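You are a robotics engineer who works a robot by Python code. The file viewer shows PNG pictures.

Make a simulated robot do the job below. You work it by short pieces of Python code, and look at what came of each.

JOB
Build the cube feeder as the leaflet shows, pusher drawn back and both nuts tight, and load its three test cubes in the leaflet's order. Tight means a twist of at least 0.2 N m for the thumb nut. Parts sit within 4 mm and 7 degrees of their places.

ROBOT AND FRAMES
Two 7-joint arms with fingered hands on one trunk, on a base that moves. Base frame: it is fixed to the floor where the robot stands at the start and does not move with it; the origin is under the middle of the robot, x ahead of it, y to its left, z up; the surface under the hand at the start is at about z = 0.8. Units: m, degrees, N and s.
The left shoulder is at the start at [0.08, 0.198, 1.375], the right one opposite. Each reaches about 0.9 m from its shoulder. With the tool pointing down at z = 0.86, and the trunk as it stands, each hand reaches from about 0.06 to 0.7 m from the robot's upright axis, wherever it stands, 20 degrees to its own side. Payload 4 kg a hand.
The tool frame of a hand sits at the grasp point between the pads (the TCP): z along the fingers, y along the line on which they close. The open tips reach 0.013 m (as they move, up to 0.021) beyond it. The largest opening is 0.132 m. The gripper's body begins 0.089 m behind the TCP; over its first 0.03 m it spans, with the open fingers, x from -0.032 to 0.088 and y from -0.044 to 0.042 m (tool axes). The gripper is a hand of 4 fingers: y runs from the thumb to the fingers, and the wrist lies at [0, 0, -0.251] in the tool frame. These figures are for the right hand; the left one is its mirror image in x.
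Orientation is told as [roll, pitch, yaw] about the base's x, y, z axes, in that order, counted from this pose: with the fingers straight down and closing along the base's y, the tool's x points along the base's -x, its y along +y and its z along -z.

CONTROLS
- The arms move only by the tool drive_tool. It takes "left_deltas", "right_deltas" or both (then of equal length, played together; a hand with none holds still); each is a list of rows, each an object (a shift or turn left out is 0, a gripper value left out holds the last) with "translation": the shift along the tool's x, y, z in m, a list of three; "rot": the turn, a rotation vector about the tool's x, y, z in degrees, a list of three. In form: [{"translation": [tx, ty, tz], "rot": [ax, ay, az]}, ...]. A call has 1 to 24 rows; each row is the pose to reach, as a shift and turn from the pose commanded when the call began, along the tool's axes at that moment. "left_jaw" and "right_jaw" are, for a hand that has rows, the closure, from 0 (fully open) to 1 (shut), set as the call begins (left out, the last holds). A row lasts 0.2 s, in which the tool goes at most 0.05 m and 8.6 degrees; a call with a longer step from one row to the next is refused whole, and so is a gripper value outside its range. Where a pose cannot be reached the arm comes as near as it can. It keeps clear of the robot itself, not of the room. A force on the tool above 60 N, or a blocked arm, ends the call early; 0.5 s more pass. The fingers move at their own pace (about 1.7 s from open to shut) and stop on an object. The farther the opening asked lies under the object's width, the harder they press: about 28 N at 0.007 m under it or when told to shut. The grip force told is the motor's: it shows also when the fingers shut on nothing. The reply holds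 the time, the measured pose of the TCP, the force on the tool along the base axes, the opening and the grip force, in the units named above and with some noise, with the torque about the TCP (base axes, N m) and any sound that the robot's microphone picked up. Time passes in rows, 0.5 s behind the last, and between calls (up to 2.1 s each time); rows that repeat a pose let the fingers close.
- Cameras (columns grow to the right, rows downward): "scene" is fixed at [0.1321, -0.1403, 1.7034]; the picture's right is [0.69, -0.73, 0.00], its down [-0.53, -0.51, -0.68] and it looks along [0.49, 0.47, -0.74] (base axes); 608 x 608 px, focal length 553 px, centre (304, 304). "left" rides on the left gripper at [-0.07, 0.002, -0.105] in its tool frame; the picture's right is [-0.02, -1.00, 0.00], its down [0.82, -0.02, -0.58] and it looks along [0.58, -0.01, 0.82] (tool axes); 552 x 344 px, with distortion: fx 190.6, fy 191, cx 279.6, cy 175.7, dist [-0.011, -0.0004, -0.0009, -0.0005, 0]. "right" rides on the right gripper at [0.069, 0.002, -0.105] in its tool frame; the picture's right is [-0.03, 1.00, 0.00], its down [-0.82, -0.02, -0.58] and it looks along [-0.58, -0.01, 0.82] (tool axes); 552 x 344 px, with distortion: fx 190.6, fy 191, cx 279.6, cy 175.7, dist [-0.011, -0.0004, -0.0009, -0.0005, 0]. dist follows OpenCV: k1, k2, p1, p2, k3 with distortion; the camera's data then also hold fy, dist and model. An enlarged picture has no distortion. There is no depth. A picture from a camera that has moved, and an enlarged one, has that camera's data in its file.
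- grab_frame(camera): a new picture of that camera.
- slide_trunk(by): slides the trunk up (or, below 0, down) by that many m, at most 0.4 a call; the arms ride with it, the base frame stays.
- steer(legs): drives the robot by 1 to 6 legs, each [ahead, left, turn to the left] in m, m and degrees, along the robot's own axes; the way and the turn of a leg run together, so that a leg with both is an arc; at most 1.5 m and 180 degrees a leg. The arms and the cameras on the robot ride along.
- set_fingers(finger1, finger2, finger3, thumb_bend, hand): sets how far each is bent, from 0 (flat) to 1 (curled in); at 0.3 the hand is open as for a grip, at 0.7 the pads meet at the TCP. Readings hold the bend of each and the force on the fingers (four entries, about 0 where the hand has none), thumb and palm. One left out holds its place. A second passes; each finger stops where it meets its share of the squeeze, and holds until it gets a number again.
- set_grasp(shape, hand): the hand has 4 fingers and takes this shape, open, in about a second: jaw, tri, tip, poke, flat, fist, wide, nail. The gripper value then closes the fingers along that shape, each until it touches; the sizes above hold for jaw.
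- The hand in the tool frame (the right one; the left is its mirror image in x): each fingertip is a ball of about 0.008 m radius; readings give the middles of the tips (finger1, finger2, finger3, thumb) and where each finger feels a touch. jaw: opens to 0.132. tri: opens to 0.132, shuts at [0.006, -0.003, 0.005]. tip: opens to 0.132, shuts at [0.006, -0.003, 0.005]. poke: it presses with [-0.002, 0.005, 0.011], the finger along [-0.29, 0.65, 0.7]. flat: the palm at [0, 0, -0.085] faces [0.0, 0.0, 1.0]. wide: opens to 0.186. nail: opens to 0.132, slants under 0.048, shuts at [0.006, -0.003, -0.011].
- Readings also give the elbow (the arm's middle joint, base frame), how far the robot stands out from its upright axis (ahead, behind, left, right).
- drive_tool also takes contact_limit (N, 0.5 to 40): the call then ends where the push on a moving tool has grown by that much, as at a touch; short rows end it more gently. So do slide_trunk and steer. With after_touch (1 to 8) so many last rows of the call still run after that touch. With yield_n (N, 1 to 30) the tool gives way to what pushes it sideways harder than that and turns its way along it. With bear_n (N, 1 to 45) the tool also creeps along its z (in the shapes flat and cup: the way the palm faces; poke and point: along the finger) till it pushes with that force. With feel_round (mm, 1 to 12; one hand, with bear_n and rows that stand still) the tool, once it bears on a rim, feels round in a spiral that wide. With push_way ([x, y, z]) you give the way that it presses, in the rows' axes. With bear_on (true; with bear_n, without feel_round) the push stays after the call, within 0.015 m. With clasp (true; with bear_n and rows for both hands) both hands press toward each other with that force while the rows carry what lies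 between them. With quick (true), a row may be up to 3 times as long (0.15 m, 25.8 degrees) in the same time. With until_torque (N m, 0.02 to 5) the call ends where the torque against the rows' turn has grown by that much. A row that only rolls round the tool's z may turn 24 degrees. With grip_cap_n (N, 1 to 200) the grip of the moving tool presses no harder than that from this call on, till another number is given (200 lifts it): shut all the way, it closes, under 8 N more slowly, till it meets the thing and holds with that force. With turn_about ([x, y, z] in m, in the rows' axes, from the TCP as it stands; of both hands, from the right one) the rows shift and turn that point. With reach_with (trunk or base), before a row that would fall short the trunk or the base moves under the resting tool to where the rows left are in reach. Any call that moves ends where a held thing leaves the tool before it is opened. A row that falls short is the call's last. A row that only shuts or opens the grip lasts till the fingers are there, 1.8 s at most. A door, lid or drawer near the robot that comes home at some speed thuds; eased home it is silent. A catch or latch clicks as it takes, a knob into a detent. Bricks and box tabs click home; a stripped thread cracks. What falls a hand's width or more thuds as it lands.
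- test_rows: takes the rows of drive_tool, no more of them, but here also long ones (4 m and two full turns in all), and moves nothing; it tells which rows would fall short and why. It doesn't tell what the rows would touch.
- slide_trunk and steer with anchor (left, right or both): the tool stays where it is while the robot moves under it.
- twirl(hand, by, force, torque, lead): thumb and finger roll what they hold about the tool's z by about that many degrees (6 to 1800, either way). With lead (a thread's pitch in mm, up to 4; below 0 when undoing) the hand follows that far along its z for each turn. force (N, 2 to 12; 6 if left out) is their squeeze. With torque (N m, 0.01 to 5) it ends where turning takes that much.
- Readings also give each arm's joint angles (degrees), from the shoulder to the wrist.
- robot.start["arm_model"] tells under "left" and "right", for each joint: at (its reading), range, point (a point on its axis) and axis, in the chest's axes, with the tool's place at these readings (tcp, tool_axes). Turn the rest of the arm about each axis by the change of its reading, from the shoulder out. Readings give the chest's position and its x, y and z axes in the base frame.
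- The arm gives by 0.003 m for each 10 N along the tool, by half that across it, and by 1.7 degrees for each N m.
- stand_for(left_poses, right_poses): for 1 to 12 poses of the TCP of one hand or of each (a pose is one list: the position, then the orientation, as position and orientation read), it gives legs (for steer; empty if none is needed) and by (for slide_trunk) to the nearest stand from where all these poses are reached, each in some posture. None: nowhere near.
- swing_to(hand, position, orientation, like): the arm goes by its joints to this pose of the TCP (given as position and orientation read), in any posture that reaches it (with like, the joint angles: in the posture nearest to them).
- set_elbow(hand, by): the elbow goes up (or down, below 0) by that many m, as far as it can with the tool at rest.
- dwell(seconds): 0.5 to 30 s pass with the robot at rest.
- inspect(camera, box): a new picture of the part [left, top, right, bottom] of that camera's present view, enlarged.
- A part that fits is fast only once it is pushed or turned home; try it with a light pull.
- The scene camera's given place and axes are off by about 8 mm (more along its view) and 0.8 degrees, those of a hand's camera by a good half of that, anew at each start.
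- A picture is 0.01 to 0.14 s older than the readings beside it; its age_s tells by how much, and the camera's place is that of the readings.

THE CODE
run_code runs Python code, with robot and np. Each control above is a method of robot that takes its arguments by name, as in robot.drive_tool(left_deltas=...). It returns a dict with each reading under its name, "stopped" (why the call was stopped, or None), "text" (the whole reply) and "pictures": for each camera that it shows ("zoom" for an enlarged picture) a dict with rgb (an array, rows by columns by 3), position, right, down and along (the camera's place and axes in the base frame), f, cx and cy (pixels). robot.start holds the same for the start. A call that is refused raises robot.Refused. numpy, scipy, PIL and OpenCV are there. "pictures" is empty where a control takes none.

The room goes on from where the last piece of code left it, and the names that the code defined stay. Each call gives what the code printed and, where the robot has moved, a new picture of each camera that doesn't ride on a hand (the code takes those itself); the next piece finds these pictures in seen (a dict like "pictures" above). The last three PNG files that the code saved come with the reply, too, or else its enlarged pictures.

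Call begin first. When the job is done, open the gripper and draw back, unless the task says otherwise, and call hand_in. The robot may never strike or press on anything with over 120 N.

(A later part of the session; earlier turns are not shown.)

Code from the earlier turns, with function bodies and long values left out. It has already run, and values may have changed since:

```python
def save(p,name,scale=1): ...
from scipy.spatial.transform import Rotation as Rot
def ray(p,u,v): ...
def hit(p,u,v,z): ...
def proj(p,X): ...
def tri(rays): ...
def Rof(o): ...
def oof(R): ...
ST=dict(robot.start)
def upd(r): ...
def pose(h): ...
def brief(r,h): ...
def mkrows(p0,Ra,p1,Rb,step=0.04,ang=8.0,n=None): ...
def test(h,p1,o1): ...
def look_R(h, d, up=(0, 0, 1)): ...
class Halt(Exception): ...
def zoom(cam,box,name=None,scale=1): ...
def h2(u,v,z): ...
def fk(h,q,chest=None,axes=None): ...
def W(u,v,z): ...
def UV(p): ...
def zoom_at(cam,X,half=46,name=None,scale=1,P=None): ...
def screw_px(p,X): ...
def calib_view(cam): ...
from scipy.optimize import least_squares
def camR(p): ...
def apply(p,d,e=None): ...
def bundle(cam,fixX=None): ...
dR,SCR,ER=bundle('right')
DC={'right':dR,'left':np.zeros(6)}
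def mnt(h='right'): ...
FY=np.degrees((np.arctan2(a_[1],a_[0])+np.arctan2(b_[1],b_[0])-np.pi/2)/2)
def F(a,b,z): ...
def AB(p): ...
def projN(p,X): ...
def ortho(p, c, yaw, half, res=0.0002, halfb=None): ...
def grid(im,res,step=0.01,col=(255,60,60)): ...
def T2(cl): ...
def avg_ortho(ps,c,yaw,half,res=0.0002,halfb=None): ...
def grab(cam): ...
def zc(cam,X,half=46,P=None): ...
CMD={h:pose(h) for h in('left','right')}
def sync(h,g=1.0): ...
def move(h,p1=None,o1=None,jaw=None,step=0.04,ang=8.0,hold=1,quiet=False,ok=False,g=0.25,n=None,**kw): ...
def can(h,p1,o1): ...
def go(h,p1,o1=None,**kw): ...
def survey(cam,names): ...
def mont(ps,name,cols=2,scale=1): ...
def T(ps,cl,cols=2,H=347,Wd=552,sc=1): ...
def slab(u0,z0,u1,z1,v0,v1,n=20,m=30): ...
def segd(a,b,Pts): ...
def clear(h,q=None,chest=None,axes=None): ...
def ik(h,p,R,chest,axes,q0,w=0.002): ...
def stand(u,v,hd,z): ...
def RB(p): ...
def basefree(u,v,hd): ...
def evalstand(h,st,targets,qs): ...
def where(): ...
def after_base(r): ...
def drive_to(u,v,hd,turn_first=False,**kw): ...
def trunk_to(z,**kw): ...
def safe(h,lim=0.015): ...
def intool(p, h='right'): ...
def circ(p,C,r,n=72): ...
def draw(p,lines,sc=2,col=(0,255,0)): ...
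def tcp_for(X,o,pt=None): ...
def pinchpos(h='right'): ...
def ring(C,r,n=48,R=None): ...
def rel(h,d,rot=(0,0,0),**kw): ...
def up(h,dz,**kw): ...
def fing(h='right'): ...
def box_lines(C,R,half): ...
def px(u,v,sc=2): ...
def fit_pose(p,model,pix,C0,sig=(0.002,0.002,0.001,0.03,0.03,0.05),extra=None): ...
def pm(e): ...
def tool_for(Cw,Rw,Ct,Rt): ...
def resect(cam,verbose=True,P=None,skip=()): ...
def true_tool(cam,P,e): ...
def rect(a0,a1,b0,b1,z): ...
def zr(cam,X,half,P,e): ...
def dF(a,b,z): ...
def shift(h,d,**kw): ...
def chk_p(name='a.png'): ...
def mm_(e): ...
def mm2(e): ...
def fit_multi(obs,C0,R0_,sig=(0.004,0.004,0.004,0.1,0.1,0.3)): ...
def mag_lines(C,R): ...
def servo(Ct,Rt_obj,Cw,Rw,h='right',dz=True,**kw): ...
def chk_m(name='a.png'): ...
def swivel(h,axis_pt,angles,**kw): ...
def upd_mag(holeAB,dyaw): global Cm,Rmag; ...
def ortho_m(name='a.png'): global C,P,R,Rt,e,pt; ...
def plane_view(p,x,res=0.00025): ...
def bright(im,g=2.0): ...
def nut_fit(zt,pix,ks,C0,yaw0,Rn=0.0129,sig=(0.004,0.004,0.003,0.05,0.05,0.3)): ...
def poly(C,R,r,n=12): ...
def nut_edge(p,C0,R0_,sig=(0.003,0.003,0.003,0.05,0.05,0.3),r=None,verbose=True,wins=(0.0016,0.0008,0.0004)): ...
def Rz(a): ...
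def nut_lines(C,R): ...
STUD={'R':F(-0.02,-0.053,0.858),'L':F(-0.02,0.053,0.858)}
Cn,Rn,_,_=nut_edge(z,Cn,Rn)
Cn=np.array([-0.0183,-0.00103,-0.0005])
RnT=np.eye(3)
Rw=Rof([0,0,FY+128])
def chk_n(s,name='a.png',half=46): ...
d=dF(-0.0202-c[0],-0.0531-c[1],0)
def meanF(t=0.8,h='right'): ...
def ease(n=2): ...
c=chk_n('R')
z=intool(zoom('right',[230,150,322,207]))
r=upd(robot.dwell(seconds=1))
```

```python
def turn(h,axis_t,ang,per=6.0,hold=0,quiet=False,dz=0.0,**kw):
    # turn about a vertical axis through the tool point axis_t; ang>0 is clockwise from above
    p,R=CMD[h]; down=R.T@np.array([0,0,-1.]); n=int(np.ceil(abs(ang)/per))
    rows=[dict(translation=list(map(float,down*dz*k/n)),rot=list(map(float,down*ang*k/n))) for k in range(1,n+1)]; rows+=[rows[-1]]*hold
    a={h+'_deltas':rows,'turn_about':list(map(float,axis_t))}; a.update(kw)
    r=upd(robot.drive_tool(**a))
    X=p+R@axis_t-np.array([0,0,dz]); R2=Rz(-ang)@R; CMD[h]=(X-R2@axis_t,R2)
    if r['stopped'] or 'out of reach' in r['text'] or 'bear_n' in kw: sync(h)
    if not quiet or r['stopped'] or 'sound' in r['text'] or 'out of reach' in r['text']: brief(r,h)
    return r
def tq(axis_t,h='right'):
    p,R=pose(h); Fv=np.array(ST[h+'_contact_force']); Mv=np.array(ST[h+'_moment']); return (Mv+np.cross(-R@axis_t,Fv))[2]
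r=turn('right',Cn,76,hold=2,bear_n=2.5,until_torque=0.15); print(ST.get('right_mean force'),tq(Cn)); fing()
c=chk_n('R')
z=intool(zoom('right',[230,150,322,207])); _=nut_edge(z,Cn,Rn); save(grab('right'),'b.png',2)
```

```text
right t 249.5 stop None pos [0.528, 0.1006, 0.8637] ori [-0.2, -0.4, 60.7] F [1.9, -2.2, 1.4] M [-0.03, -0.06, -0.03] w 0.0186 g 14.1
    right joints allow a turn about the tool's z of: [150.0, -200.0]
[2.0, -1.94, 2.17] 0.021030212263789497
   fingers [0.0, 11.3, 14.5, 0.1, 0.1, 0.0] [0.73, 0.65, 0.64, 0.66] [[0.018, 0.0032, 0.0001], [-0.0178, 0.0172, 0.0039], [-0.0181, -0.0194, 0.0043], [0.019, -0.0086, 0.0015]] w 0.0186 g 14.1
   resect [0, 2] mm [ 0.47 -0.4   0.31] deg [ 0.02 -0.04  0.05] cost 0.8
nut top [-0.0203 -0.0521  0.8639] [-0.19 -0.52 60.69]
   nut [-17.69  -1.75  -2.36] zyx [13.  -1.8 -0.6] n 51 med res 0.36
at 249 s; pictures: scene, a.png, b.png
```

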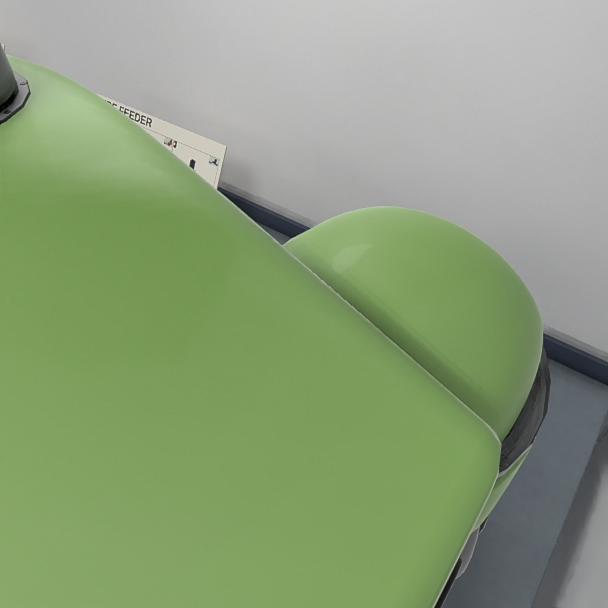

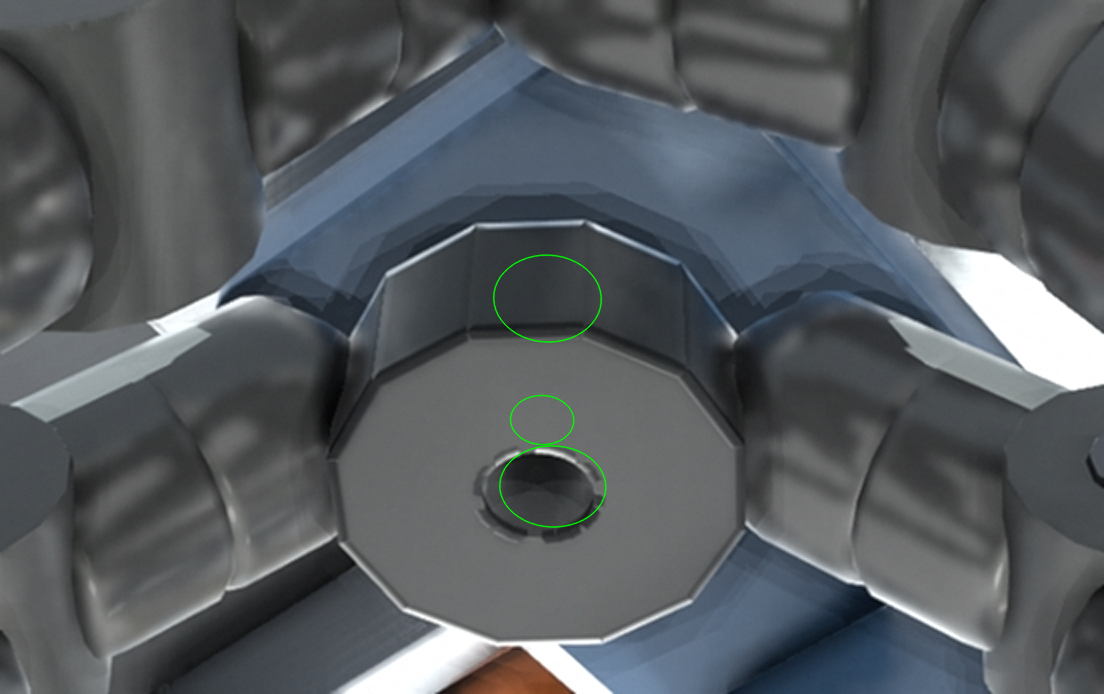

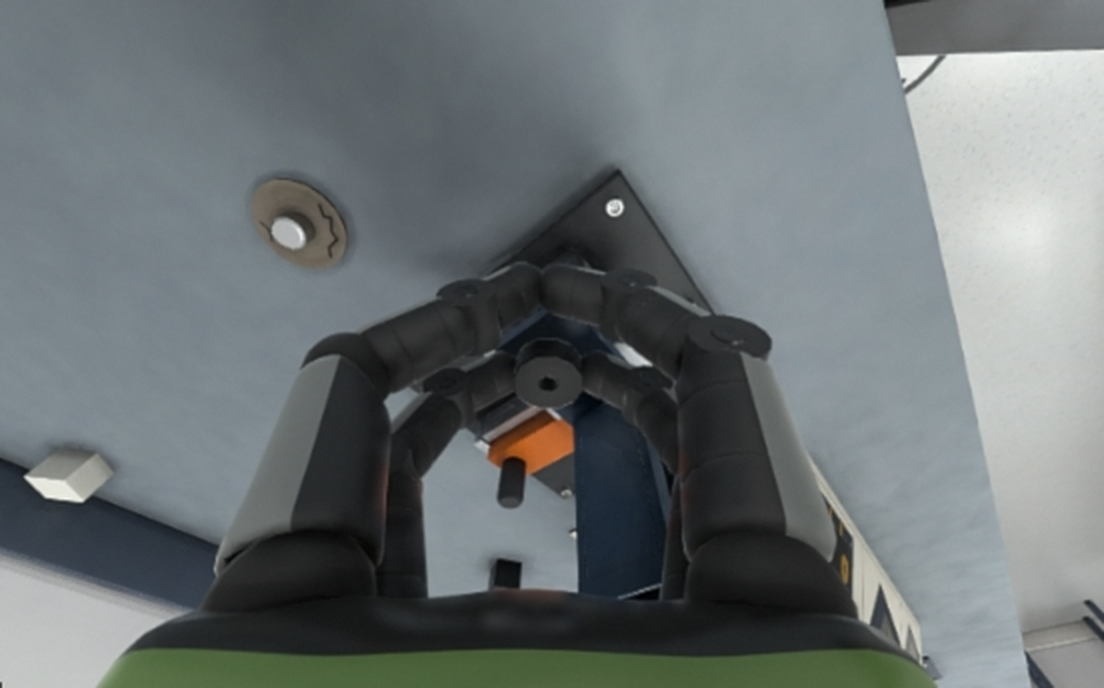

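```python
def resect(cam,verbose=True,P=None,skip=()):
    if P is None: P=robot.grab_frame(camera=cam)['pictures'][cam]
    obs=[]
    for i,X in enumerate(SCR):
        if i in skip: continue
        u,v=proj(apply(P,DC[cam]),X)
        if not(10<u<542 and 8<v<336): continue
        p=zoom_at(cam,X,46,P=apply(P,DC[cam])); pc=apply(p,DC[cam]); c=screw_px(pc,X)
        if c is not None and np.linalg.norm(c-proj(pc,X))/pc['f']*np.linalg.norm(X-pc['position'])<0.003: obs.append((i,p,c))
    def solve(obs):
        def res(e):
            out=[]
            for i,p,c in obs: out+=list((proj(apply(p,DC[cam],e),SCR[i])-c)/0.6)
            return np.r_[out,e[:3]/0.001,e[3:]/0.002]
        return least_squares(res,np.zeros(6),x_scale=0.001)
    s=solve(obs)
    while 2*s.cost>7 and len(obs)>1:
        alt=[(solve(obs[:k]+obs[k+1:]),k) for k in range(len(obs))]; s2,k=min(alt,key=lambda t:t[0].cost); s=s2; obs.pop(k)
    if verbose: print('   resect',[o[0] for o in obs],'mm',(s.x[:3]*1e3).round(2),'deg',np.degrees(s.x[3:]).round(2),'cost',round(2*s.cost,1))
    return s.x,P
def find_nut(pinch,s,ztop):
    e,P=resect('right',False); pt,Rt=true_tool('right',P,e)
    S=Rt.T@(np.array([STUD[s][0],STUD[s][1],ztop])-pt)
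    u,v=proj(intool(P),S); z=intool(zoom('right',[round(u)-46,round(v)-28,round(u)+46,round(v)+29]))
    best=None
    for a in(0,7.5,15,22.5):
        c=nut_edge(z,S,Rz(a),sig=(0.002,0.002,0.001,0.02,0.02,0.3),verbose=False)
        sc=c[2]+ (60-c[3])*0.02
        if best is None or sc<best[0]: best=(sc,c)
    C,R,med,n=best[1]
    # height: where the sight line to the nut's middle passes the stud's axis
    o=pt+Rt@z['position']; d=pt+Rt@C-o; t=((STUD[s]-o)[:2]@d[:2])/(d[:2]@d[:2]); X=o+t*d
    return dict(C=Rt.T@(X-pt),Cfit=C,z=X[2],zfit=(pt+Rt@C)[2],ang=Rot.from_matrix(R).as_euler('zyx',degrees=True)[0]%30,med=med,n=n,yaw=oof(Rt)[2]-FY,tilt=oof(Rt)[:2],img=z,R=R,off=np.linalg.norm((X-STUD[s])[:2]))
LOG={'R':[],'L':[]}
def stroke(s,pinch,ztop,end=53,span=60,cap=14,lim=0.12,bear=2.0,depth=0.0045,per=6.0):
    move('right',jaw=0.73,hold=1,g=0,quiet=True)
    yaw=oof(CMD['right'][1])[2]-FY
    turn('right',pinch,yaw-(end+span),per=8,quiet=True,hold=1)
    m=find_nut(pinch,s,ztop)
    want=np.array([pinch[0],pinch[1],0.005-depth]); d=m['C']-want; da=m['ang']-15
    if np.linalg.norm(d)>0.004 or m['med']>0.7: print(m['C'],m['med'],m['n']); save({'rgb':draw(m['img'],nut_lines(m['Cfit'],m['R']))},'c.png'); raise Halt('nut not where expected')
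    if np.linalg.norm(d[:2])>0.0005 or abs(d[2])>0.0008 or abs(da)>3:
        p,R=CMD['right']; R2=Rz(-da)@R; tl=Rot.from_euler('xy',-0.5*m['tilt'],degrees=True).as_matrix(); R2=tl@R2
        move('right',p+R@(want+d*0.8)-R2@want,R2,hold=0,g=0,quiet=True)
    move('right',jaw=0.9,grip_cap_n=cap,hold=2,g=0,quiet=True); f0=ST.get('right_mean force')
    y0=oof(pose('right')[1])[2]-FY
    kw=dict(until_torque=lim)
    if bear: kw['bear_n']=bear
    r=turn('right',pinch,y0-end,per=per,hold=2,quiet=True,**kw)
    y1=oof(pose('right')[1])[2]-FY
    print(s,len(LOG[s]),'top z',round(m['z'],4),round(m['zfit'],4),'d',(d*1e3).round(1),'ang',round(m['ang'],1),'turned',round(y0-y1),'F0',f0,'F1',ST.get('right_mean force'),'tq',round(tq(pinch),3),'ff',ST['right_finger forces'][:5])
    LOG[s].append((m['z'],y0-y1)); return m,r
PN2=np.array([-0.018,-0.0008,0.0]); zt_=0.8645
for k in range(4):
    m,r=stroke('R',PN2,zt_); zt_=0.5*zt_+0.5*m['z']
    if r['stopped']: break
save({'rgb':draw(m['img'],nut_lines(m['Cfit'],m['R']))},'a.png')
```

```text
[-0.0175 -0.0016 -0.004 ] 0.47961223410215803 60
Traceback (most recent call last):
  File "code62", line 56, in <module>
    m,r=stroke('R',PN2,zt_); zt_=0.5*zt_+0.5*m['z']
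        ~~~~~~^^^^^^^^^^^^^
  File "code62", line 42, in stroke
    if np.linalg.norm(d)>0.004 or m['med']>0.7: print(m['C'],m['med'],m['n']); save({'rgb':draw(m['img'],nut_lines(m['Cfit'],m['R']))},'c.png'); raise Halt('nut not where expected')
                                                                                                                                                 ^^^^^^^^^^^^^^^^^^^^^^^^^^^^^^^^^^^^
Halt: nut not where expected
at 253 s; pictures: scene, c.png
```

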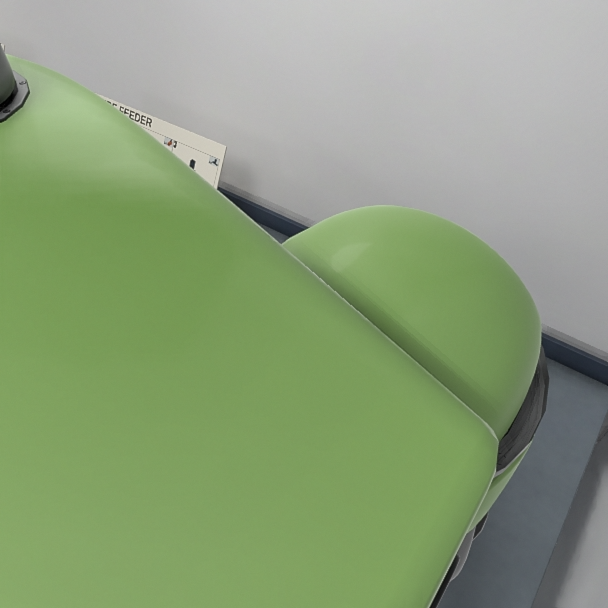

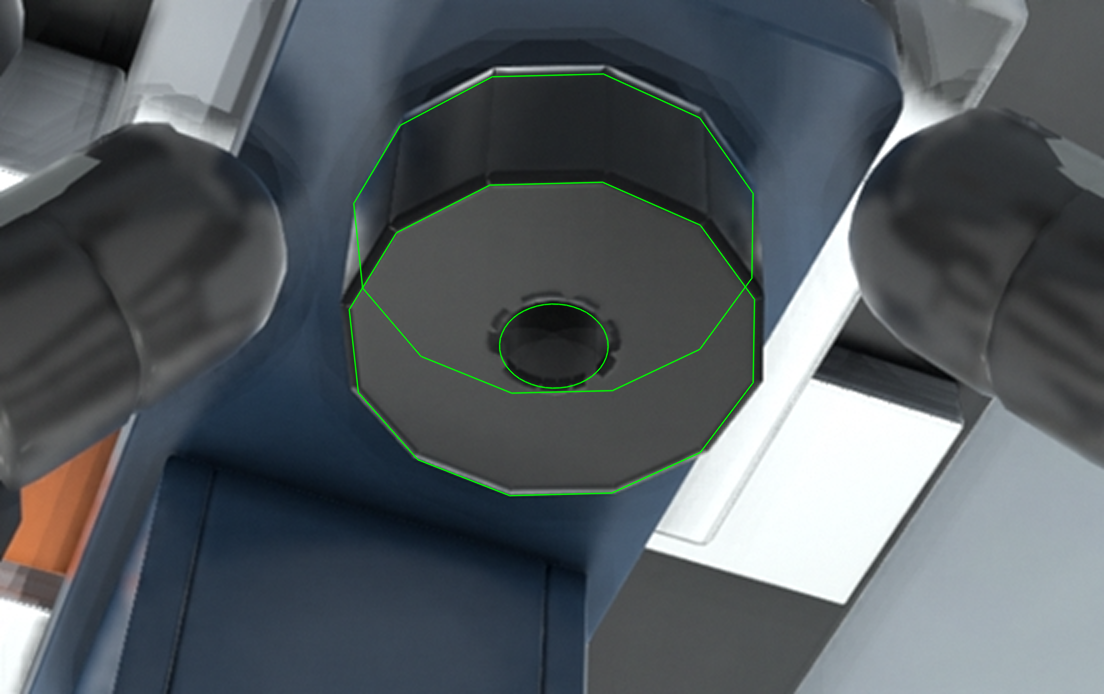

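```python
def stroke(s,pinch,ztop,end=53,span=60,cap=14,lim=0.12,bear=2.0,depth=0.0045,per=6.0):
    move('right',jaw=0.73,hold=1,g=0,quiet=True)
    yaw=oof(CMD['right'][1])[2]-FY
    if abs(yaw-(end+span))>2: turn('right',pinch,yaw-(end+span),per=8,quiet=True,hold=1,dz=-0.001 if bear else 0)
    m=find_nut(pinch,s,ztop)
    want=np.array([pinch[0],pinch[1],0.005-depth]); d=m['C']-want; da=m['ang']-15
    if np.linalg.norm(d[:2])>0.004 or abs(d[2])>0.006 or m['med']>0.8: print(m['C'],m['med'],m['n']); save({'rgb':draw(m['img'],nut_lines(m['Cfit'],m['R']))},'c.png'); raise Halt('nut not where expected')
    if np.linalg.norm(d[:2])>0.0005 or abs(d[2])>0.0008 or abs(da)>3:
        p,R=CMD['right']; R2=Rz(-da)@R; tl=Rot.from_euler('xy',-0.5*m['tilt'],degrees=True).as_matrix(); R2=tl@R2
        move('right',p+R@(want+d*0.85)-R2@want,R2,hold=0,g=0,quiet=True)
    move('right',jaw=0.9,grip_cap_n=cap,hold=2,g=0,quiet=True); f0=ST.get('right_mean force')
    y0=oof(pose('right')[1])[2]-FY
    kw=dict(until_torque=lim)
    if bear: kw['bear_n']=bear
    r=turn('right',pinch,y0-end,per=per,hold=2,quiet=True,**kw)
    y1=oof(pose('right')[1])[2]-FY
    print(s,len(LOG[s]),'top z',round(m['z'],4),round(m['zfit'],4),'d',(d*1e3).round(1),'ang',round(m['ang'],1),'turned',round(y0-y1),'F0',f0,'F1',ST.get('right_mean force'),'tq',round(tq(pinch),3),'ff',ST['right_finger forces'][:5])
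    LOG[s].append((m['z'],y0-y1)); return m,r
zt_=0.8655
for k in range(5):
    m,r=stroke('R',PN2,zt_); zt_=0.5*zt_+0.5*m['z']
    if r['stopped']: break
save({'rgb':draw(m['img'],nut_lines(m['Cfit'],m['R']))},'a.png')
```

```text
R 0 top z 0.8661 0.8665 d [ 0.2 -0.8 -4. ] ang 14.8 turned 60 F0 [-0.38, -0.04, -0.32] F1 [0.49, -1.24, 1.84] tq 0.007 ff [0.0, 12.7, 14.4, 0.1, 0.0]
R 1 top z 0.8652 0.8654 d [ 0.6  0.8 -1.1] ang 13.7 turned 61 F0 [-1.16, -0.52, -1.44] F1 [0.35, -1.62, 2.43] tq 0.013 ff [0.0, 12.3, 13.7, 0.0, 0.0]
R 2 top z 0.8653 0.8656 d [ 0.1  0.5 -0.4] ang 13.5 turned 62 F0 [0.11, -0.09, -0.85] F1 [1.43, -1.58, 2.54] tq -0.004 ff [0.0, 11.2, 12.9, 0.0, 0.1]
R 3 top z 0.8657 0.866 d [ 0.1  0.1 -1.3] ang 13.8 turned 62 F0 [-0.17, 0.05, -1.36] F1 [0.87, -1.49, 2.07] tq -0.011 ff [0.1, 11.8, 13.2, 0.0, 0.0]
R 4 top z 0.8656 0.8662 d [-0.3 -0.3 -0.6] ang 14.5 turned 60 F0 [-0.06, 0.05, 0.5] F1 [1.89, -2.01, 1.3] tq 0.019 ff [0.0, 13.0, 15.4, 0.1, 0.0]
at 301 s; pictures: scene, a.png
```

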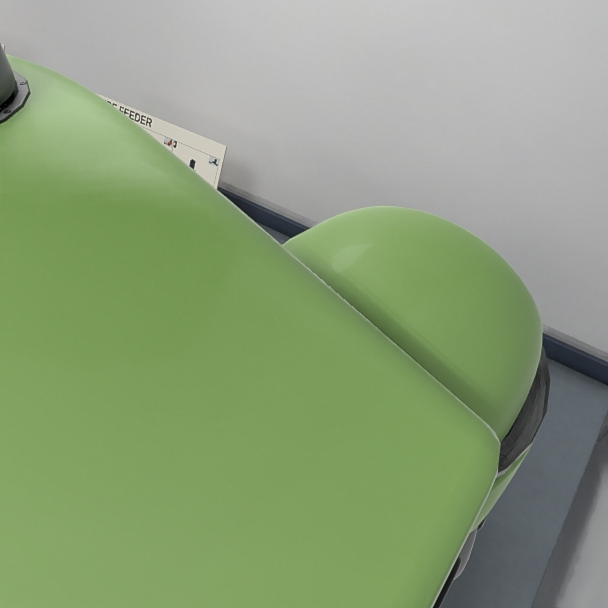

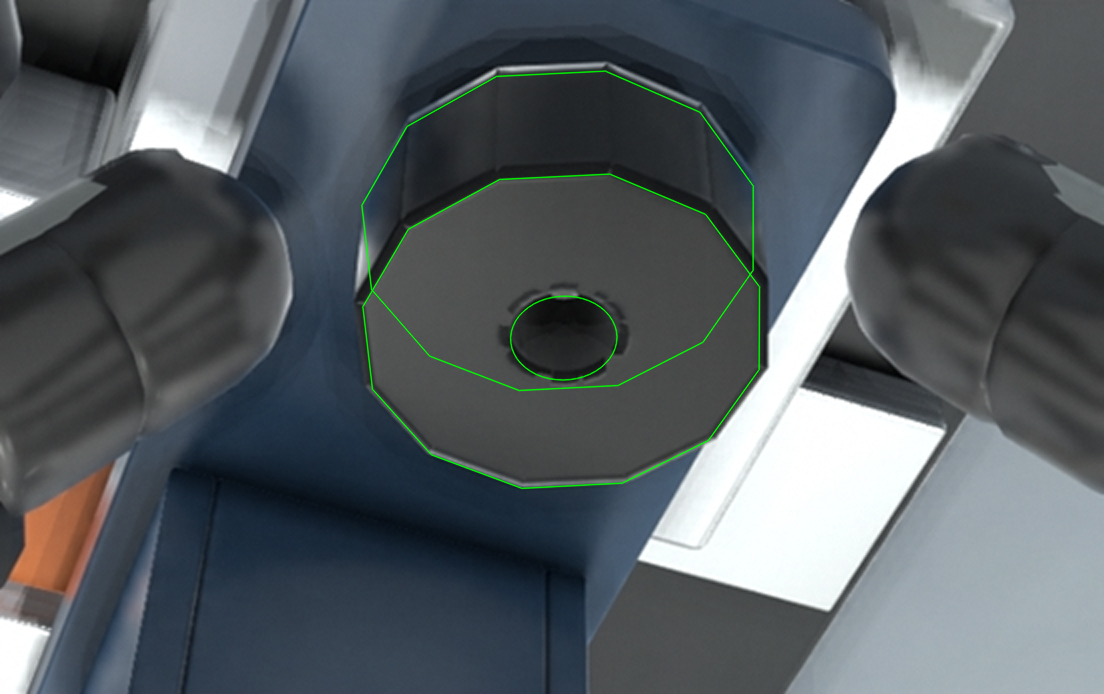

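```python
for k in range(3):
    shift('right',[0,0,0.001],hold=3,quiet=True); print(ST['right_mean force'],ST['right_position'])
    if ST['right_mean force'][2]<-2: break
pulled=k+1
shift('right',[0,0,-0.001*pulled+0.001],hold=1,quiet=True)
for k in range(6):
    m,r=stroke('R',PN2,zt_); zt_=0.5*zt_+0.5*m['z']
    if r['stopped']: break
save({'rgb':draw(m['img'],nut_lines(m['Cfit'],m['R']))},'a.png')
```

```text
[1.83, -1.83, 1.62] [0.5289, 0.0989, 0.8638]
[1.61, -1.28, -0.75] [0.529, 0.0987, 0.8642]
[1.11, -0.76, -4.08] [0.5282, 0.0986, 0.8656]
R 5 top z 0.8643 0.8649 d [-0.3  0.5 -0.5] ang 4.6 turned 70 F0 [-0.32, -0.22, 0.12] F1 [0.69, -1.77, 1.56] tq 0.051 ff [0.1, 12.8, 14.5, 0.0, 0.0]
R 6 top z 0.8648 0.8651 d [0.3 0.  1.2] ang 13.1 turned 62 F0 [-0.61, -0.25, -0.99] F1 [1.48, -2.02, 1.31] tq 0.041 ff [0.0, 11.7, 13.5, 0.0, 0.0]
R 7 top z 0.8656 0.8661 d [-0.5 -0.1 -0.7] ang 14.4 turned 62 F0 [-0.13, 0.0, -1.34] F1 [2.89, -1.2, 1.37] tq 0.025 ff [0.0, 11.9, 13.9, 0.1, 0.1]
R 8 top z 0.8651 0.865 d [ 1.2 -0.1 -0.3] ang 15.5 turned 60 F0 [0.13, 0.08, -1.23] F1 [0.61, -2.41, 1.33] tq 0.036 ff [0.0, 11.6, 13.5, 0.0, 0.0]
R 9 top z 0.8645 0.8647 d [ 0.7  0.4 -1.4] ang 12.9 turned 62 F0 [0.75, 0.44, -1.41] F1 [0.77, -1.77, 2.04] tq 0.016 ff [0.0, 11.6, 12.9, 0.0, 0.0]
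R 10 top z 0.8641 0.8641 d [ 0.3  0.4 -0.1] ang 14.5 turned 61 F0 [0.04, -0.23, -1.36] F1 [-0.93, -2.52, 2.74] tq 0.122 ff [0.1, 16.2, 12.9, 0.0, 0.0]
at 378 s; pictures: scene, a.png
```

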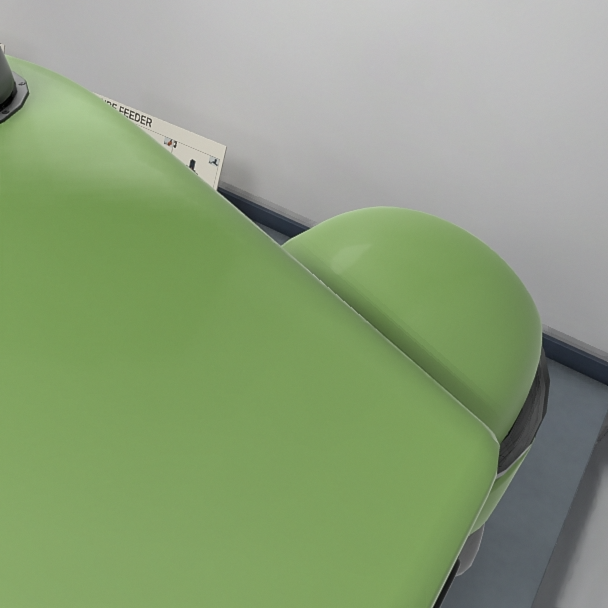

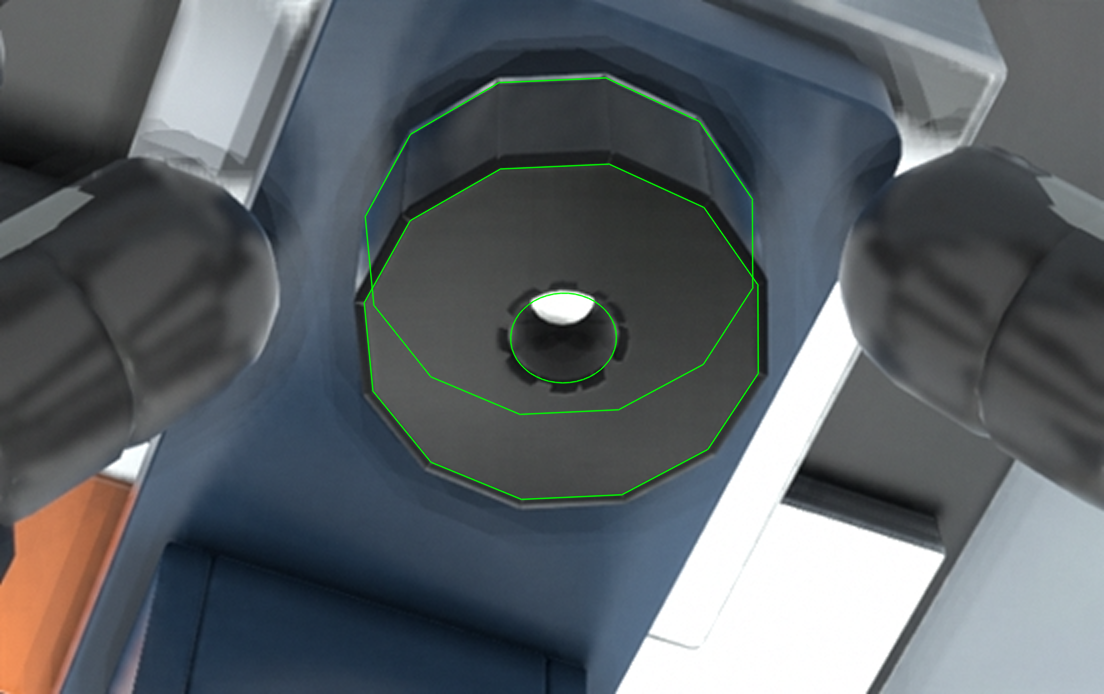

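```python
move('right',jaw=0.73,hold=2,g=0); print(m['tilt'],ST['right_mean force']); fing(); safe('right')
e,P=resect('right'); pt,Rt=true_tool('right',P,e); print(oof(Rt),Rt[:,2],AB(pt+Rt@PN2)); save(P,'a.png',2)
```

```text
right t 379.8 stop None pos [0.529, 0.099, 0.8677] ori [-1.0, 10.3, 61.5] F [-0.8, -1.0, 2.7] M [0.1, 0.04, -0.04] w 0.0345 g 0.0
    right joints allow a turn about the tool's z of: [170.0, -200.0]
[1.9869 7.5718] [-0.2, -1.61, 2.34]
   fingers [0.0, 3.3, 0.0, 0.0, 0.0, 0.0] [0.6, 0.58, 0.59, 0.6] [[0.0178, 0.0257, 0.0049], [-0.0183, 0.0273, 0.0058], [-0.0179, -0.026, 0.005], [0.0187, -0.0244, 0.0062]] w 0.0345 g 0.0
   clear 0.11 0.345 0.149 q [-27.1, -22.3, 42.2, 78.0, 123.8, 135.6, 12.1] chest z 1.4099
   resect [0, 2] mm [ 1.62  0.96 -0.92] deg [-0.01 -0.04  0.02] cost 4.7
[-0.9912 10.2391 61.5011] [-0.0696 -0.1644 -0.9839] [-0.0199 -0.0528  0.8636]
at 380 s; pictures: scene, a.png
```

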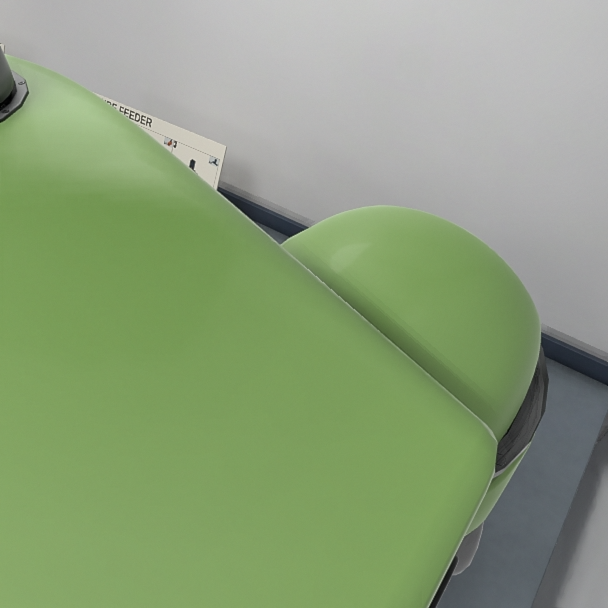

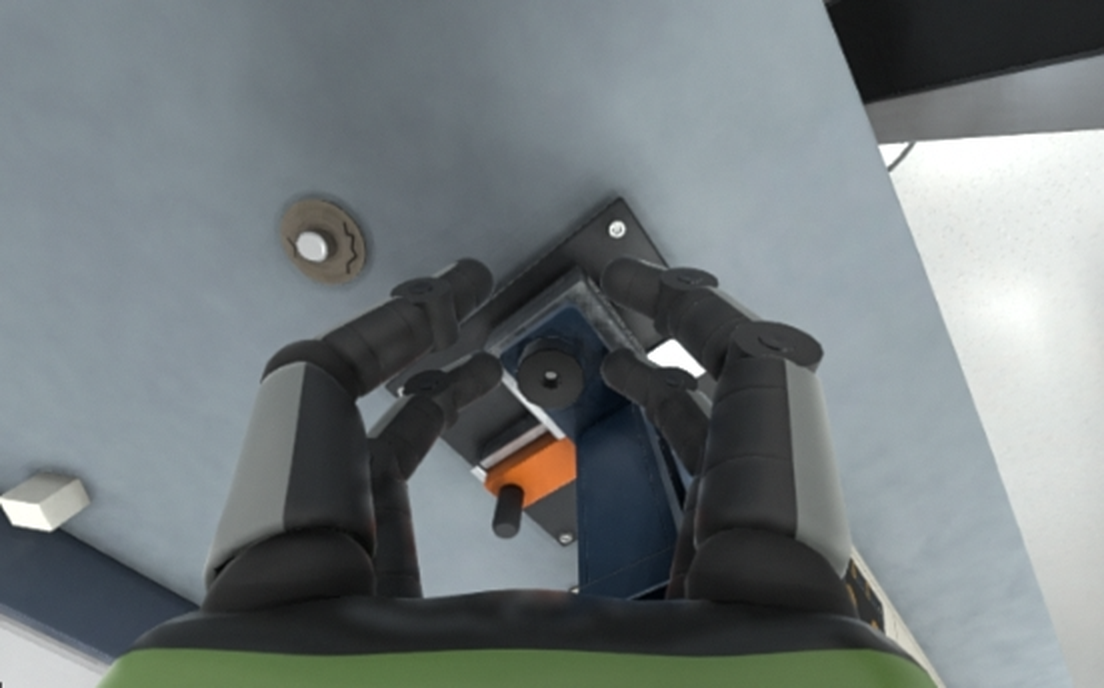

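```python
p,R=CMD['right']; R2=Rof([0,0,FY+60]); X=p+R@PN2+[0,0,0.001]
move('right',X-R2@PN2,R2,ang=2,hold=3,g=0.5); print(ST['right_mean force']); fing()
def stroke(s,pinch,ztop,end=53,span=60,cap=14,lim=0.12,bear=0,depth=0.0045,per=6.0,jaw=0.9):
    move('right',jaw=0.73,hold=1,g=0,quiet=True)
    yaw=oof(CMD['right'][1])[2]-FY
    if abs(yaw-(end+span))>2: turn('right',pinch,yaw-(end+span),per=8,quiet=True,hold=2,dz=-0.001 if bear else 0)
    m=find_nut(pinch,s,ztop)
    want=np.array([pinch[0],pinch[1],0.005-depth]); d=m['C']-want; da=m['ang']-15
    if np.linalg.norm(d[:2])>0.004 or abs(d[2])>0.006 or m['med']>0.8 or np.abs(m['tilt']).max()>2: print(m['C'],m['med'],m['n'],m['tilt']); save({'rgb':draw(m['img'],nut_lines(m['Cfit'],m['R']))},'c.png'); raise Halt('nut not where expected')
    if np.linalg.norm(d[:2])>0.0005 or abs(d[2])>0.0008 or abs(da)>3 or np.abs(m['tilt']).max()>0.5:
        p,R=CMD['right']; Rtrue=Rof([m['tilt'][0],m['tilt'][1],m['yaw']+FY]); Rwant=Rof([0.4*m['tilt'][0],0.4*m['tilt'][1],m['yaw']+FY-da])
        R2=R@(Rtrue.T@Rwant)
        move('right',p+R@(want+d*0.85)-R2@want,R2,hold=0,g=0,quiet=True)
    move('right',jaw=jaw,grip_cap_n=cap,hold=2,g=0,quiet=True); f0=ST.get('right_mean force')
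    y0=oof(pose('right')[1])[2]-FY
    kw=dict(until_torque=lim)
    if bear: kw['bear_n']=bear
    r=turn('right',pinch,y0-end,per=per,hold=2,quiet=True,dz=0 if bear else 0.0003,**kw)
    y1=oof(pose('right')[1])[2]-FY
    print(s,len(LOG[s]),'top z',round(m['z'],4),round(m['zfit'],4),'d',(d*1e3).round(1),'tilt',m['tilt'].round(1),'ang',round(m['ang'],1),'turned',round(y0-y1),'F0',f0,'F1',ST.get('right_mean force'),'tq',round(tq(pinch),3),'ff',ST['right_finger forces'][:5])
    LOG[s].append((m['z'],y0-y1)); return m,r
for k in range(4):
    m,r=stroke('R',PN2,zt_); zt_=0.5*zt_+0.5*m['z']
    if r['stopped']: break
save({'rgb':draw(m['img'],nut_lines(m['Cfit'],m['R']))},'a.png')
```

```text
right t 381.9 stop None pos [0.5298, 0.0973, 0.8635] ori [0.3, 0.3, 68.8] F [-0.3, -0.4, 0.2] M [0.01, -0.01, 0.0] w 0.0343 g 0.0
    right joints allow a turn about the tool's z of: [160.0, -190.0]
[0.54, 0.48, 0.63]
   fingers [0.0, 0.0, 0.1, 0.1, 0.1, 0.0] [0.6, 0.59, 0.59, 0.6] [[0.0178, 0.0257, 0.0049], [-0.0188, 0.0254, 0.0049], [-0.0179, -0.026, 0.005], [0.0187, -0.0244, 0.0062]] w 0.0343 g 0.0
R 11 top z 0.8643 0.8645 d [-1.3  0.4 -2.3] tilt [0.2 0.1] ang 13.7 turned 61 F0 [-0.27, -0.09, -1.44] F1 [0.57, 0.4, -2.65] tq 0.034 ff [0.0, 12.3, 12.6, 0.0, 0.0]
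R 12 top z 0.8638 0.8637 d [-0.  -0.7 -0.3] tilt [0.2 0.4] ang 13.9 turned 61 F0 [-0.43, -0.17, -1.17] F1 [0.56, -2.56, -1.46] tq 0.038 ff [0.0, 10.9, 12.7, 0.0, 0.0]
R 13 top z 0.8641 0.8644 d [ 0.2 -0.1  0.4] tilt [-0.3 -0.1] ang 14.4 turned 60 F0 [-0.19, -0.11, -1.17] F1 [-0.46, -0.45, -1.32] tq 0.018 ff [0.1, 12.4, 12.3, 0.1, 0.0]
R 14 top z 0.863 0.8628 d [-0.3 -0.5 -0.2] tilt [ 0.2 -0.1] ang 13.4 turned 61 F0 [-0.14, -0.16, -0.79] F1 [0.96, -1.86, -1.6] tq 0.035 ff [0.0, 11.8, 13.6, 0.0, 0.1]
at 426 s; pictures: scene, a.png
```

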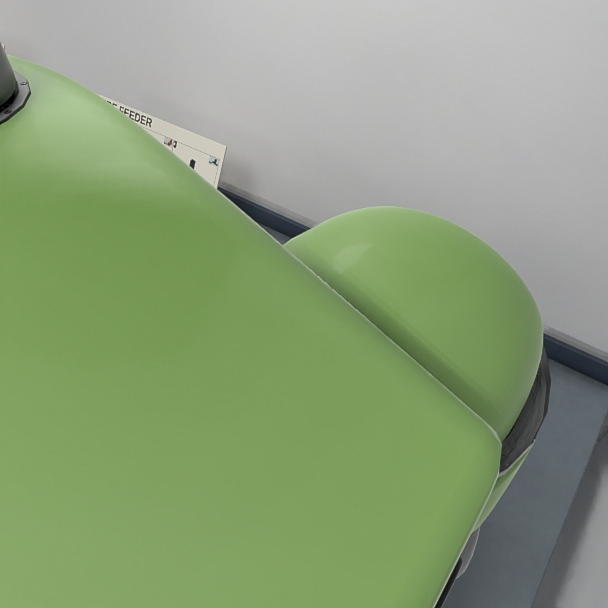

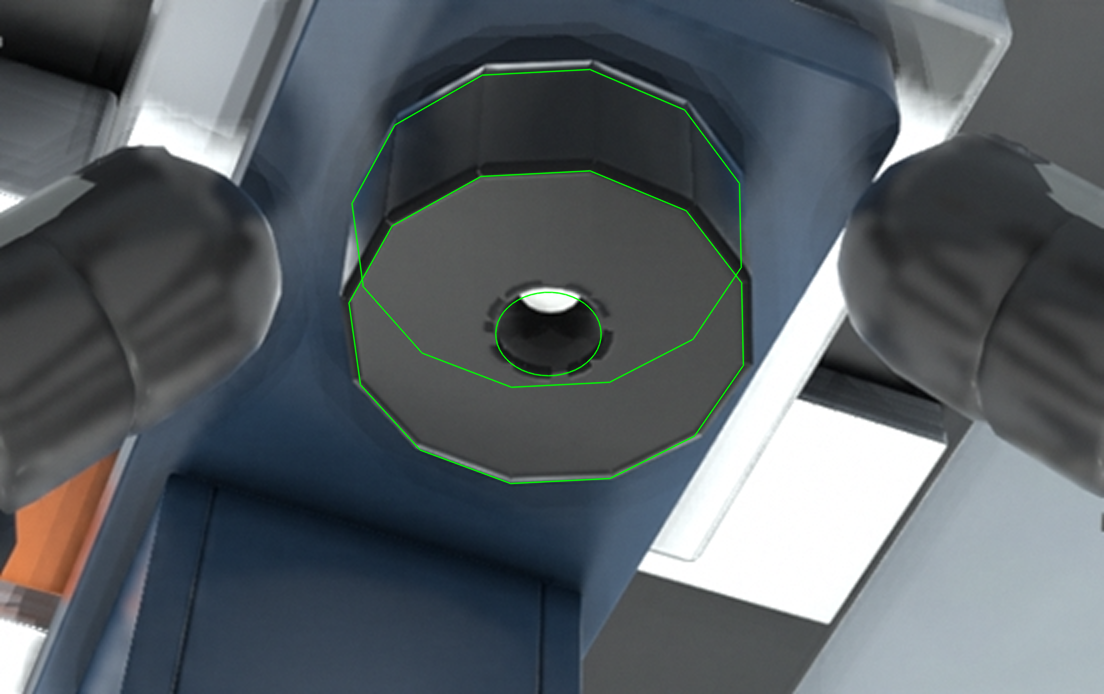

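```python
for k in range(14):
    m,r=stroke('R',PN2,zt_); zt_=0.5*zt_+0.5*m['z']-0.0001
    if r['stopped'] or tq(PN2)>0.1: break
save({'rgb':draw(m['img'],nut_lines(m['Cfit'],m['R']))},'a.png')
```

```text
R 15 top z 0.8636 0.8637 d [ 0.3  0.8 -0.2] tilt [-0.2  0.1] ang 13.8 turned 61 F0 [0.47, 0.26, -0.94] F1 [-0.42, -1.37, -2.08] tq 0.043 ff [0.0, 12.4, 12.8, 0.0, 0.1]
R 16 top z 0.8629 0.8632 d [ 0.2 -0.2  0.9] tilt [-0.2  0.1] ang 13.3 turned 62 F0 [0.29, 0.25, -0.37] F1 [1.47, -0.94, -0.63] tq 0.008 ff [0.0, 11.9, 14.2, 0.0, 0.0]
R 17 top z 0.8623 0.8624 d [-0.3 -0.3 -1.5] tilt [0.  0.2] ang 13.9 turned 61 F0 [-0.12, -0.2, 0.04] F1 [1.0, -0.59, 0.6] tq 0.023 ff [0.0, 13.0, 14.1, 0.0, 0.1]
R 18 top z 0.8623 0.8622 d [0.1 0.4 0.5] tilt [-0.3 -0.2] ang 14.1 turned 60 F0 [-0.28, -0.19, -1.23] F1 [0.31, -2.19, 0.02] tq 0.045 ff [0.0, 11.7, 13.4, 0.0, 0.1]
R 19 top z 0.8625 0.8625 d [ 0.4 -0.2  0.7] tilt [ 0.  -0.1] ang 13.6 turned 60 F0 [0.22, 0.03, -1.09] F1 [1.98, -1.18, 1.19] tq 0.045 ff [0.0, 11.5, 13.9, 0.0, 0.0]
R 20 top z 0.8629 0.8631 d [-0.1  0.2  0.1] tilt [-0.  -0.3] ang 13.1 turned 60 F0 [-0.14, -0.12, -0.44] F1 [-0.27, -1.1, 2.62] tq 0.018 ff [0.0, 9.1, 9.4, 0.1, 0.0]
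R 21 top z 0.8625 0.8622 d [0.9 0.3 0. ] tilt [-0.1 -0.3] ang 11.8 turned 63 F0 [0.08, 0.25, -1.47] F1 [-1.51, -1.82, -1.83] tq 0.028 ff [0.1, 11.9, 11.8, 0.0, 0.0]
R 22 top z 0.8624 0.8629 d [-0.8  0.7  0.4] tilt [0.2 0.1] ang 12.9 turned 62 F0 [-0.43, -0.15, -1.22] F1 [1.42, -0.68, 1.01] tq 0.095 ff [0.0, 12.2, 12.9, 0.1, 0.1]
right t 517.7 stop stopped in row 7 (right hand): the torque grew by the amount asked; the commanded pose is now the measured one pos [0.5374, 0.0999, 0.8635] ori [0.0, -0.5, 88.2] F [0.9, 4.0, -0.3] M [0.0, 0.0, 0.08] w 0.0136 g 0.1
    right joints allow a turn about the tool's z of: [180.0, -170.0] | stopped in row 7 (right hand): the torque grew by the amount asked; the commanded pose is now the measured one
R 23 top z 0.8624 0.8627 d [-0.8 -0.5 -0.5] tilt [-0.1 -0.1] ang 11.2 turned 37 F0 [-0.23, 0.07, -0.03] F1 [-0.23, 0.07, -0.03] tq 0.091 ff [0.0, 11.1, 12.8, 0.0, 0.0]
at 518 s; pictures: scene, a.png
```

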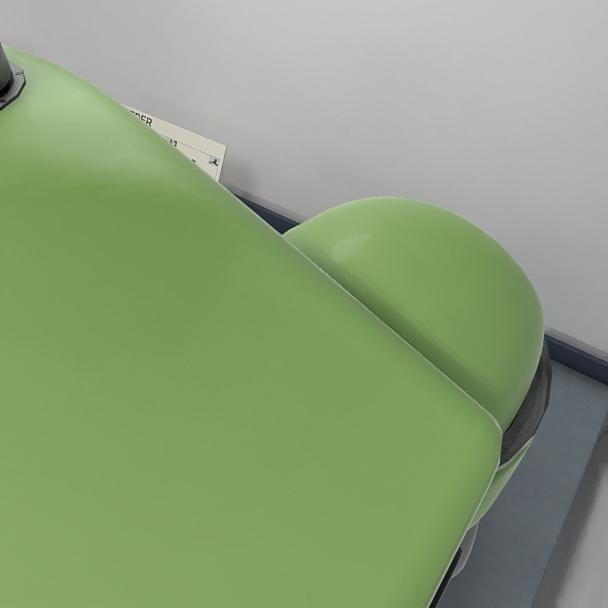

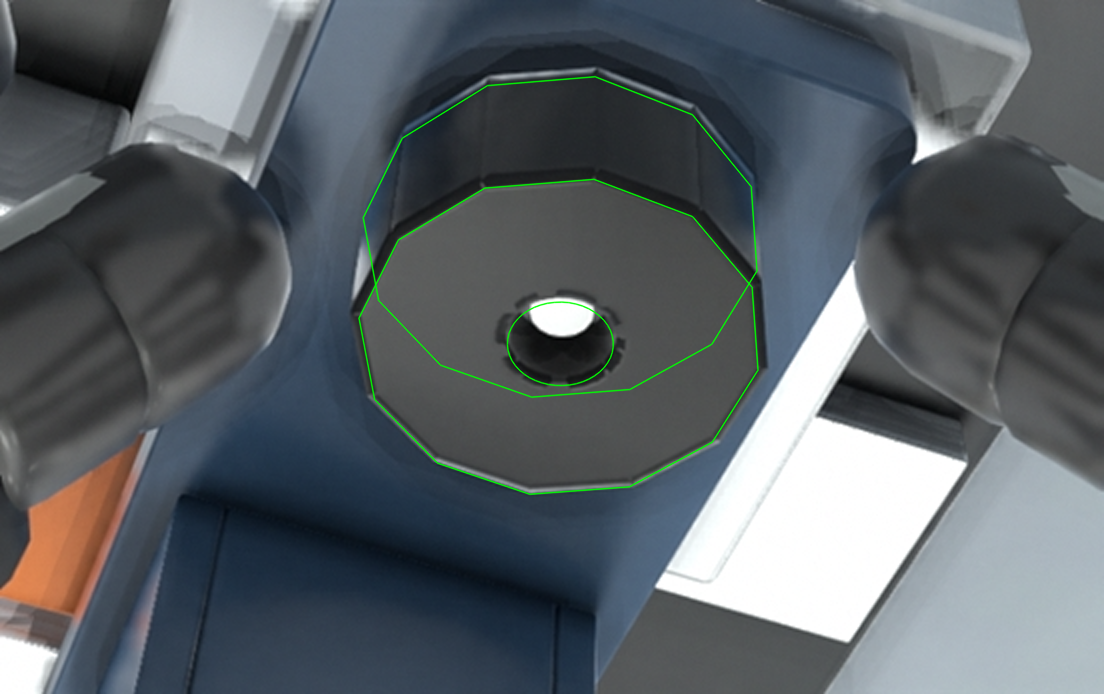

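```python
def tq_mean(pinch,n=6):
    T_=[];Fs=[]
    for k in range(n):
        r=upd(robot.dwell(seconds=0.5)); p,R=pose('right'); Fv=np.array(r['right_mean force']); Mv=np.array(r['right_moment'])
        T_.append((Mv+np.cross(-R@pinch,Fv))[2]); Fs.append(Fv)
    return np.mean(T_),np.std(T_),np.mean(Fs,0)
def regrip(s,pinch,ztop,start,cap,depth=0.005):
    move('right',jaw=0.73,hold=2,g=0,quiet=True)
    yaw=oof(CMD['right'][1])[2]-FY
    if abs(yaw-start)>2: turn('right',pinch,yaw-start,per=8,quiet=True,hold=2)
    want=np.array([pinch[0],pinch[1],0.005-depth])
    for it in range(2):
        m=find_nut(pinch,s,ztop); d=m['C']-want; da=m['ang']-15
        print('   regrip top z',round(m['z'],4),'d',(d*1e3).round(1),'ang',round(m['ang'],1),'nut angle in base',round((m['yaw']-m['ang'])%30,1),'med',round(m['med'],2))
        if np.linalg.norm(d[:2])>0.004 or abs(d[2])>0.006 or m['med']>0.8: raise Halt('nut?')
        p,R=CMD['right']; Rtrue=Rof([m['tilt'][0],m['tilt'][1],m['yaw']+FY]); Rwant=Rof([0.4*m['tilt'][0],0.4*m['tilt'][1],m['yaw']+FY-da]); R2=R@(Rtrue.T@Rwant)
        move('right',p+R@(want+d*0.7)-R2@want,R2,hold=2,g=0,quiet=True)
    print('   zero',tq_mean(pinch,6))
    move('right',jaw=1.0,grip_cap_n=cap,hold=4,g=0,quiet=True); fing(); return m
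m=regrip('R',PN2,0.862,110,28)
print(tq_mean(PN2))
def tighten(pinch,target=0.30,maxang=40,stepang=3):
    tot=0
    while tot<maxang:
        r=turn('right',pinch,stepang,per=1.5,quiet=True); tot+=stepang
        t,sd,f=tq_mean(pinch,4); print('  +',tot,'tq',round(t,3),'sd',round(sd,3),'F',f.round(1),ST['right_finger forces'][:5])
        if t>target or r['stopped']: break
    return t
t=tighten(PN2,maxang=30)
z=intool(zoom('right',[230,150,322,207])); _=nut_edge(z,np.array([-0.018,-0.001,0]),Rz(10)); save(z,'a.png',2)
```

```text
regrip top z 0.8625 d [1.7 1.8 1.3] ang 25.8 nut angle in base 24.3 med 0.43
   regrip top z 0.862 d [ 0.5 -0.3  0.6] ang 14.1 nut angle in base 25.0 med 0.32
   zero (np.float64(-0.01211256615364695), np.float64(0.015222840990099462), array([0.0667, 0.0133, 0.0267]))
   fingers [0.0, 15.7, 16.4, 0.0, 0.0, 0.1] [0.71, 0.65, 0.65, 0.7] [[0.0185, 0.0058, 0.0049], [-0.018, 0.0176, 0.004], [-0.0176, -0.0178, 0.0035], [0.0191, -0.0029, 0.0049]] w 0.004 g 21.7
(np.float64(-0.002106154060087931), np.float64(0.016848108046859978), array([ 0.6467,  0.675 , -2.6117]))
  + 3 tq 0.1 sd 0.025 F [ 1.4  1.1 -2. ] [0.0, 22.8, 24.8, 0.0, 0.0]
  + 6 tq 0.142 sd 0.005 F [ 0.  -0.5 -2.3] [0.1, 24.3, 23.9, 0.0, 0.0]
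  + 9 tq 0.143 sd 0.018 F [ 2.3 -1.  -2.3] [0.1, 23.2, 25.1, 0.0, 0.0]
  + 12 tq 0.168 sd 0.01 F [ 0.2 -0.4 -2.3] [0.0, 24.1, 24.4, 0.0, 0.1]
  + 15 tq 0.182 sd 0.009 F [ 1.1 -0.3 -0.1] [0.0, 24.0, 25.0, 0.0, 0.0]
  + 18 tq 0.188 sd 0.008 F [ 2.5 -0.6 -2. ] [0.1, 23.3, 25.7, 0.1, 0.1]
  + 21 tq 0.185 sd 0.002 F [ 3.  -0.2 -1.9] [0.0, 23.2, 26.1, 0.1, 0.1]
  + 24 tq 0.214 sd 0.017 F [ 3.  -1.2 -1.4] [0.1, 23.7, 26.4, 0.0, 0.1]
  + 27 tq 0.178 sd 0.016 F [ 1.2 -1.2 -0.1] [0.0, 24.6, 25.9, 0.0, 0.0]
  + 30 tq 0.227 sd 0.027 F [ 1.  -0.5 -1.3] [0.0, 24.9, 25.6, 0.0, 0.0]
   nut [-17.7   -1.11  -0.96] zyx [ 8.7 -2.5 -0.1] n 58 med res 0.32
at 560 s; pictures: scene, a.png
```

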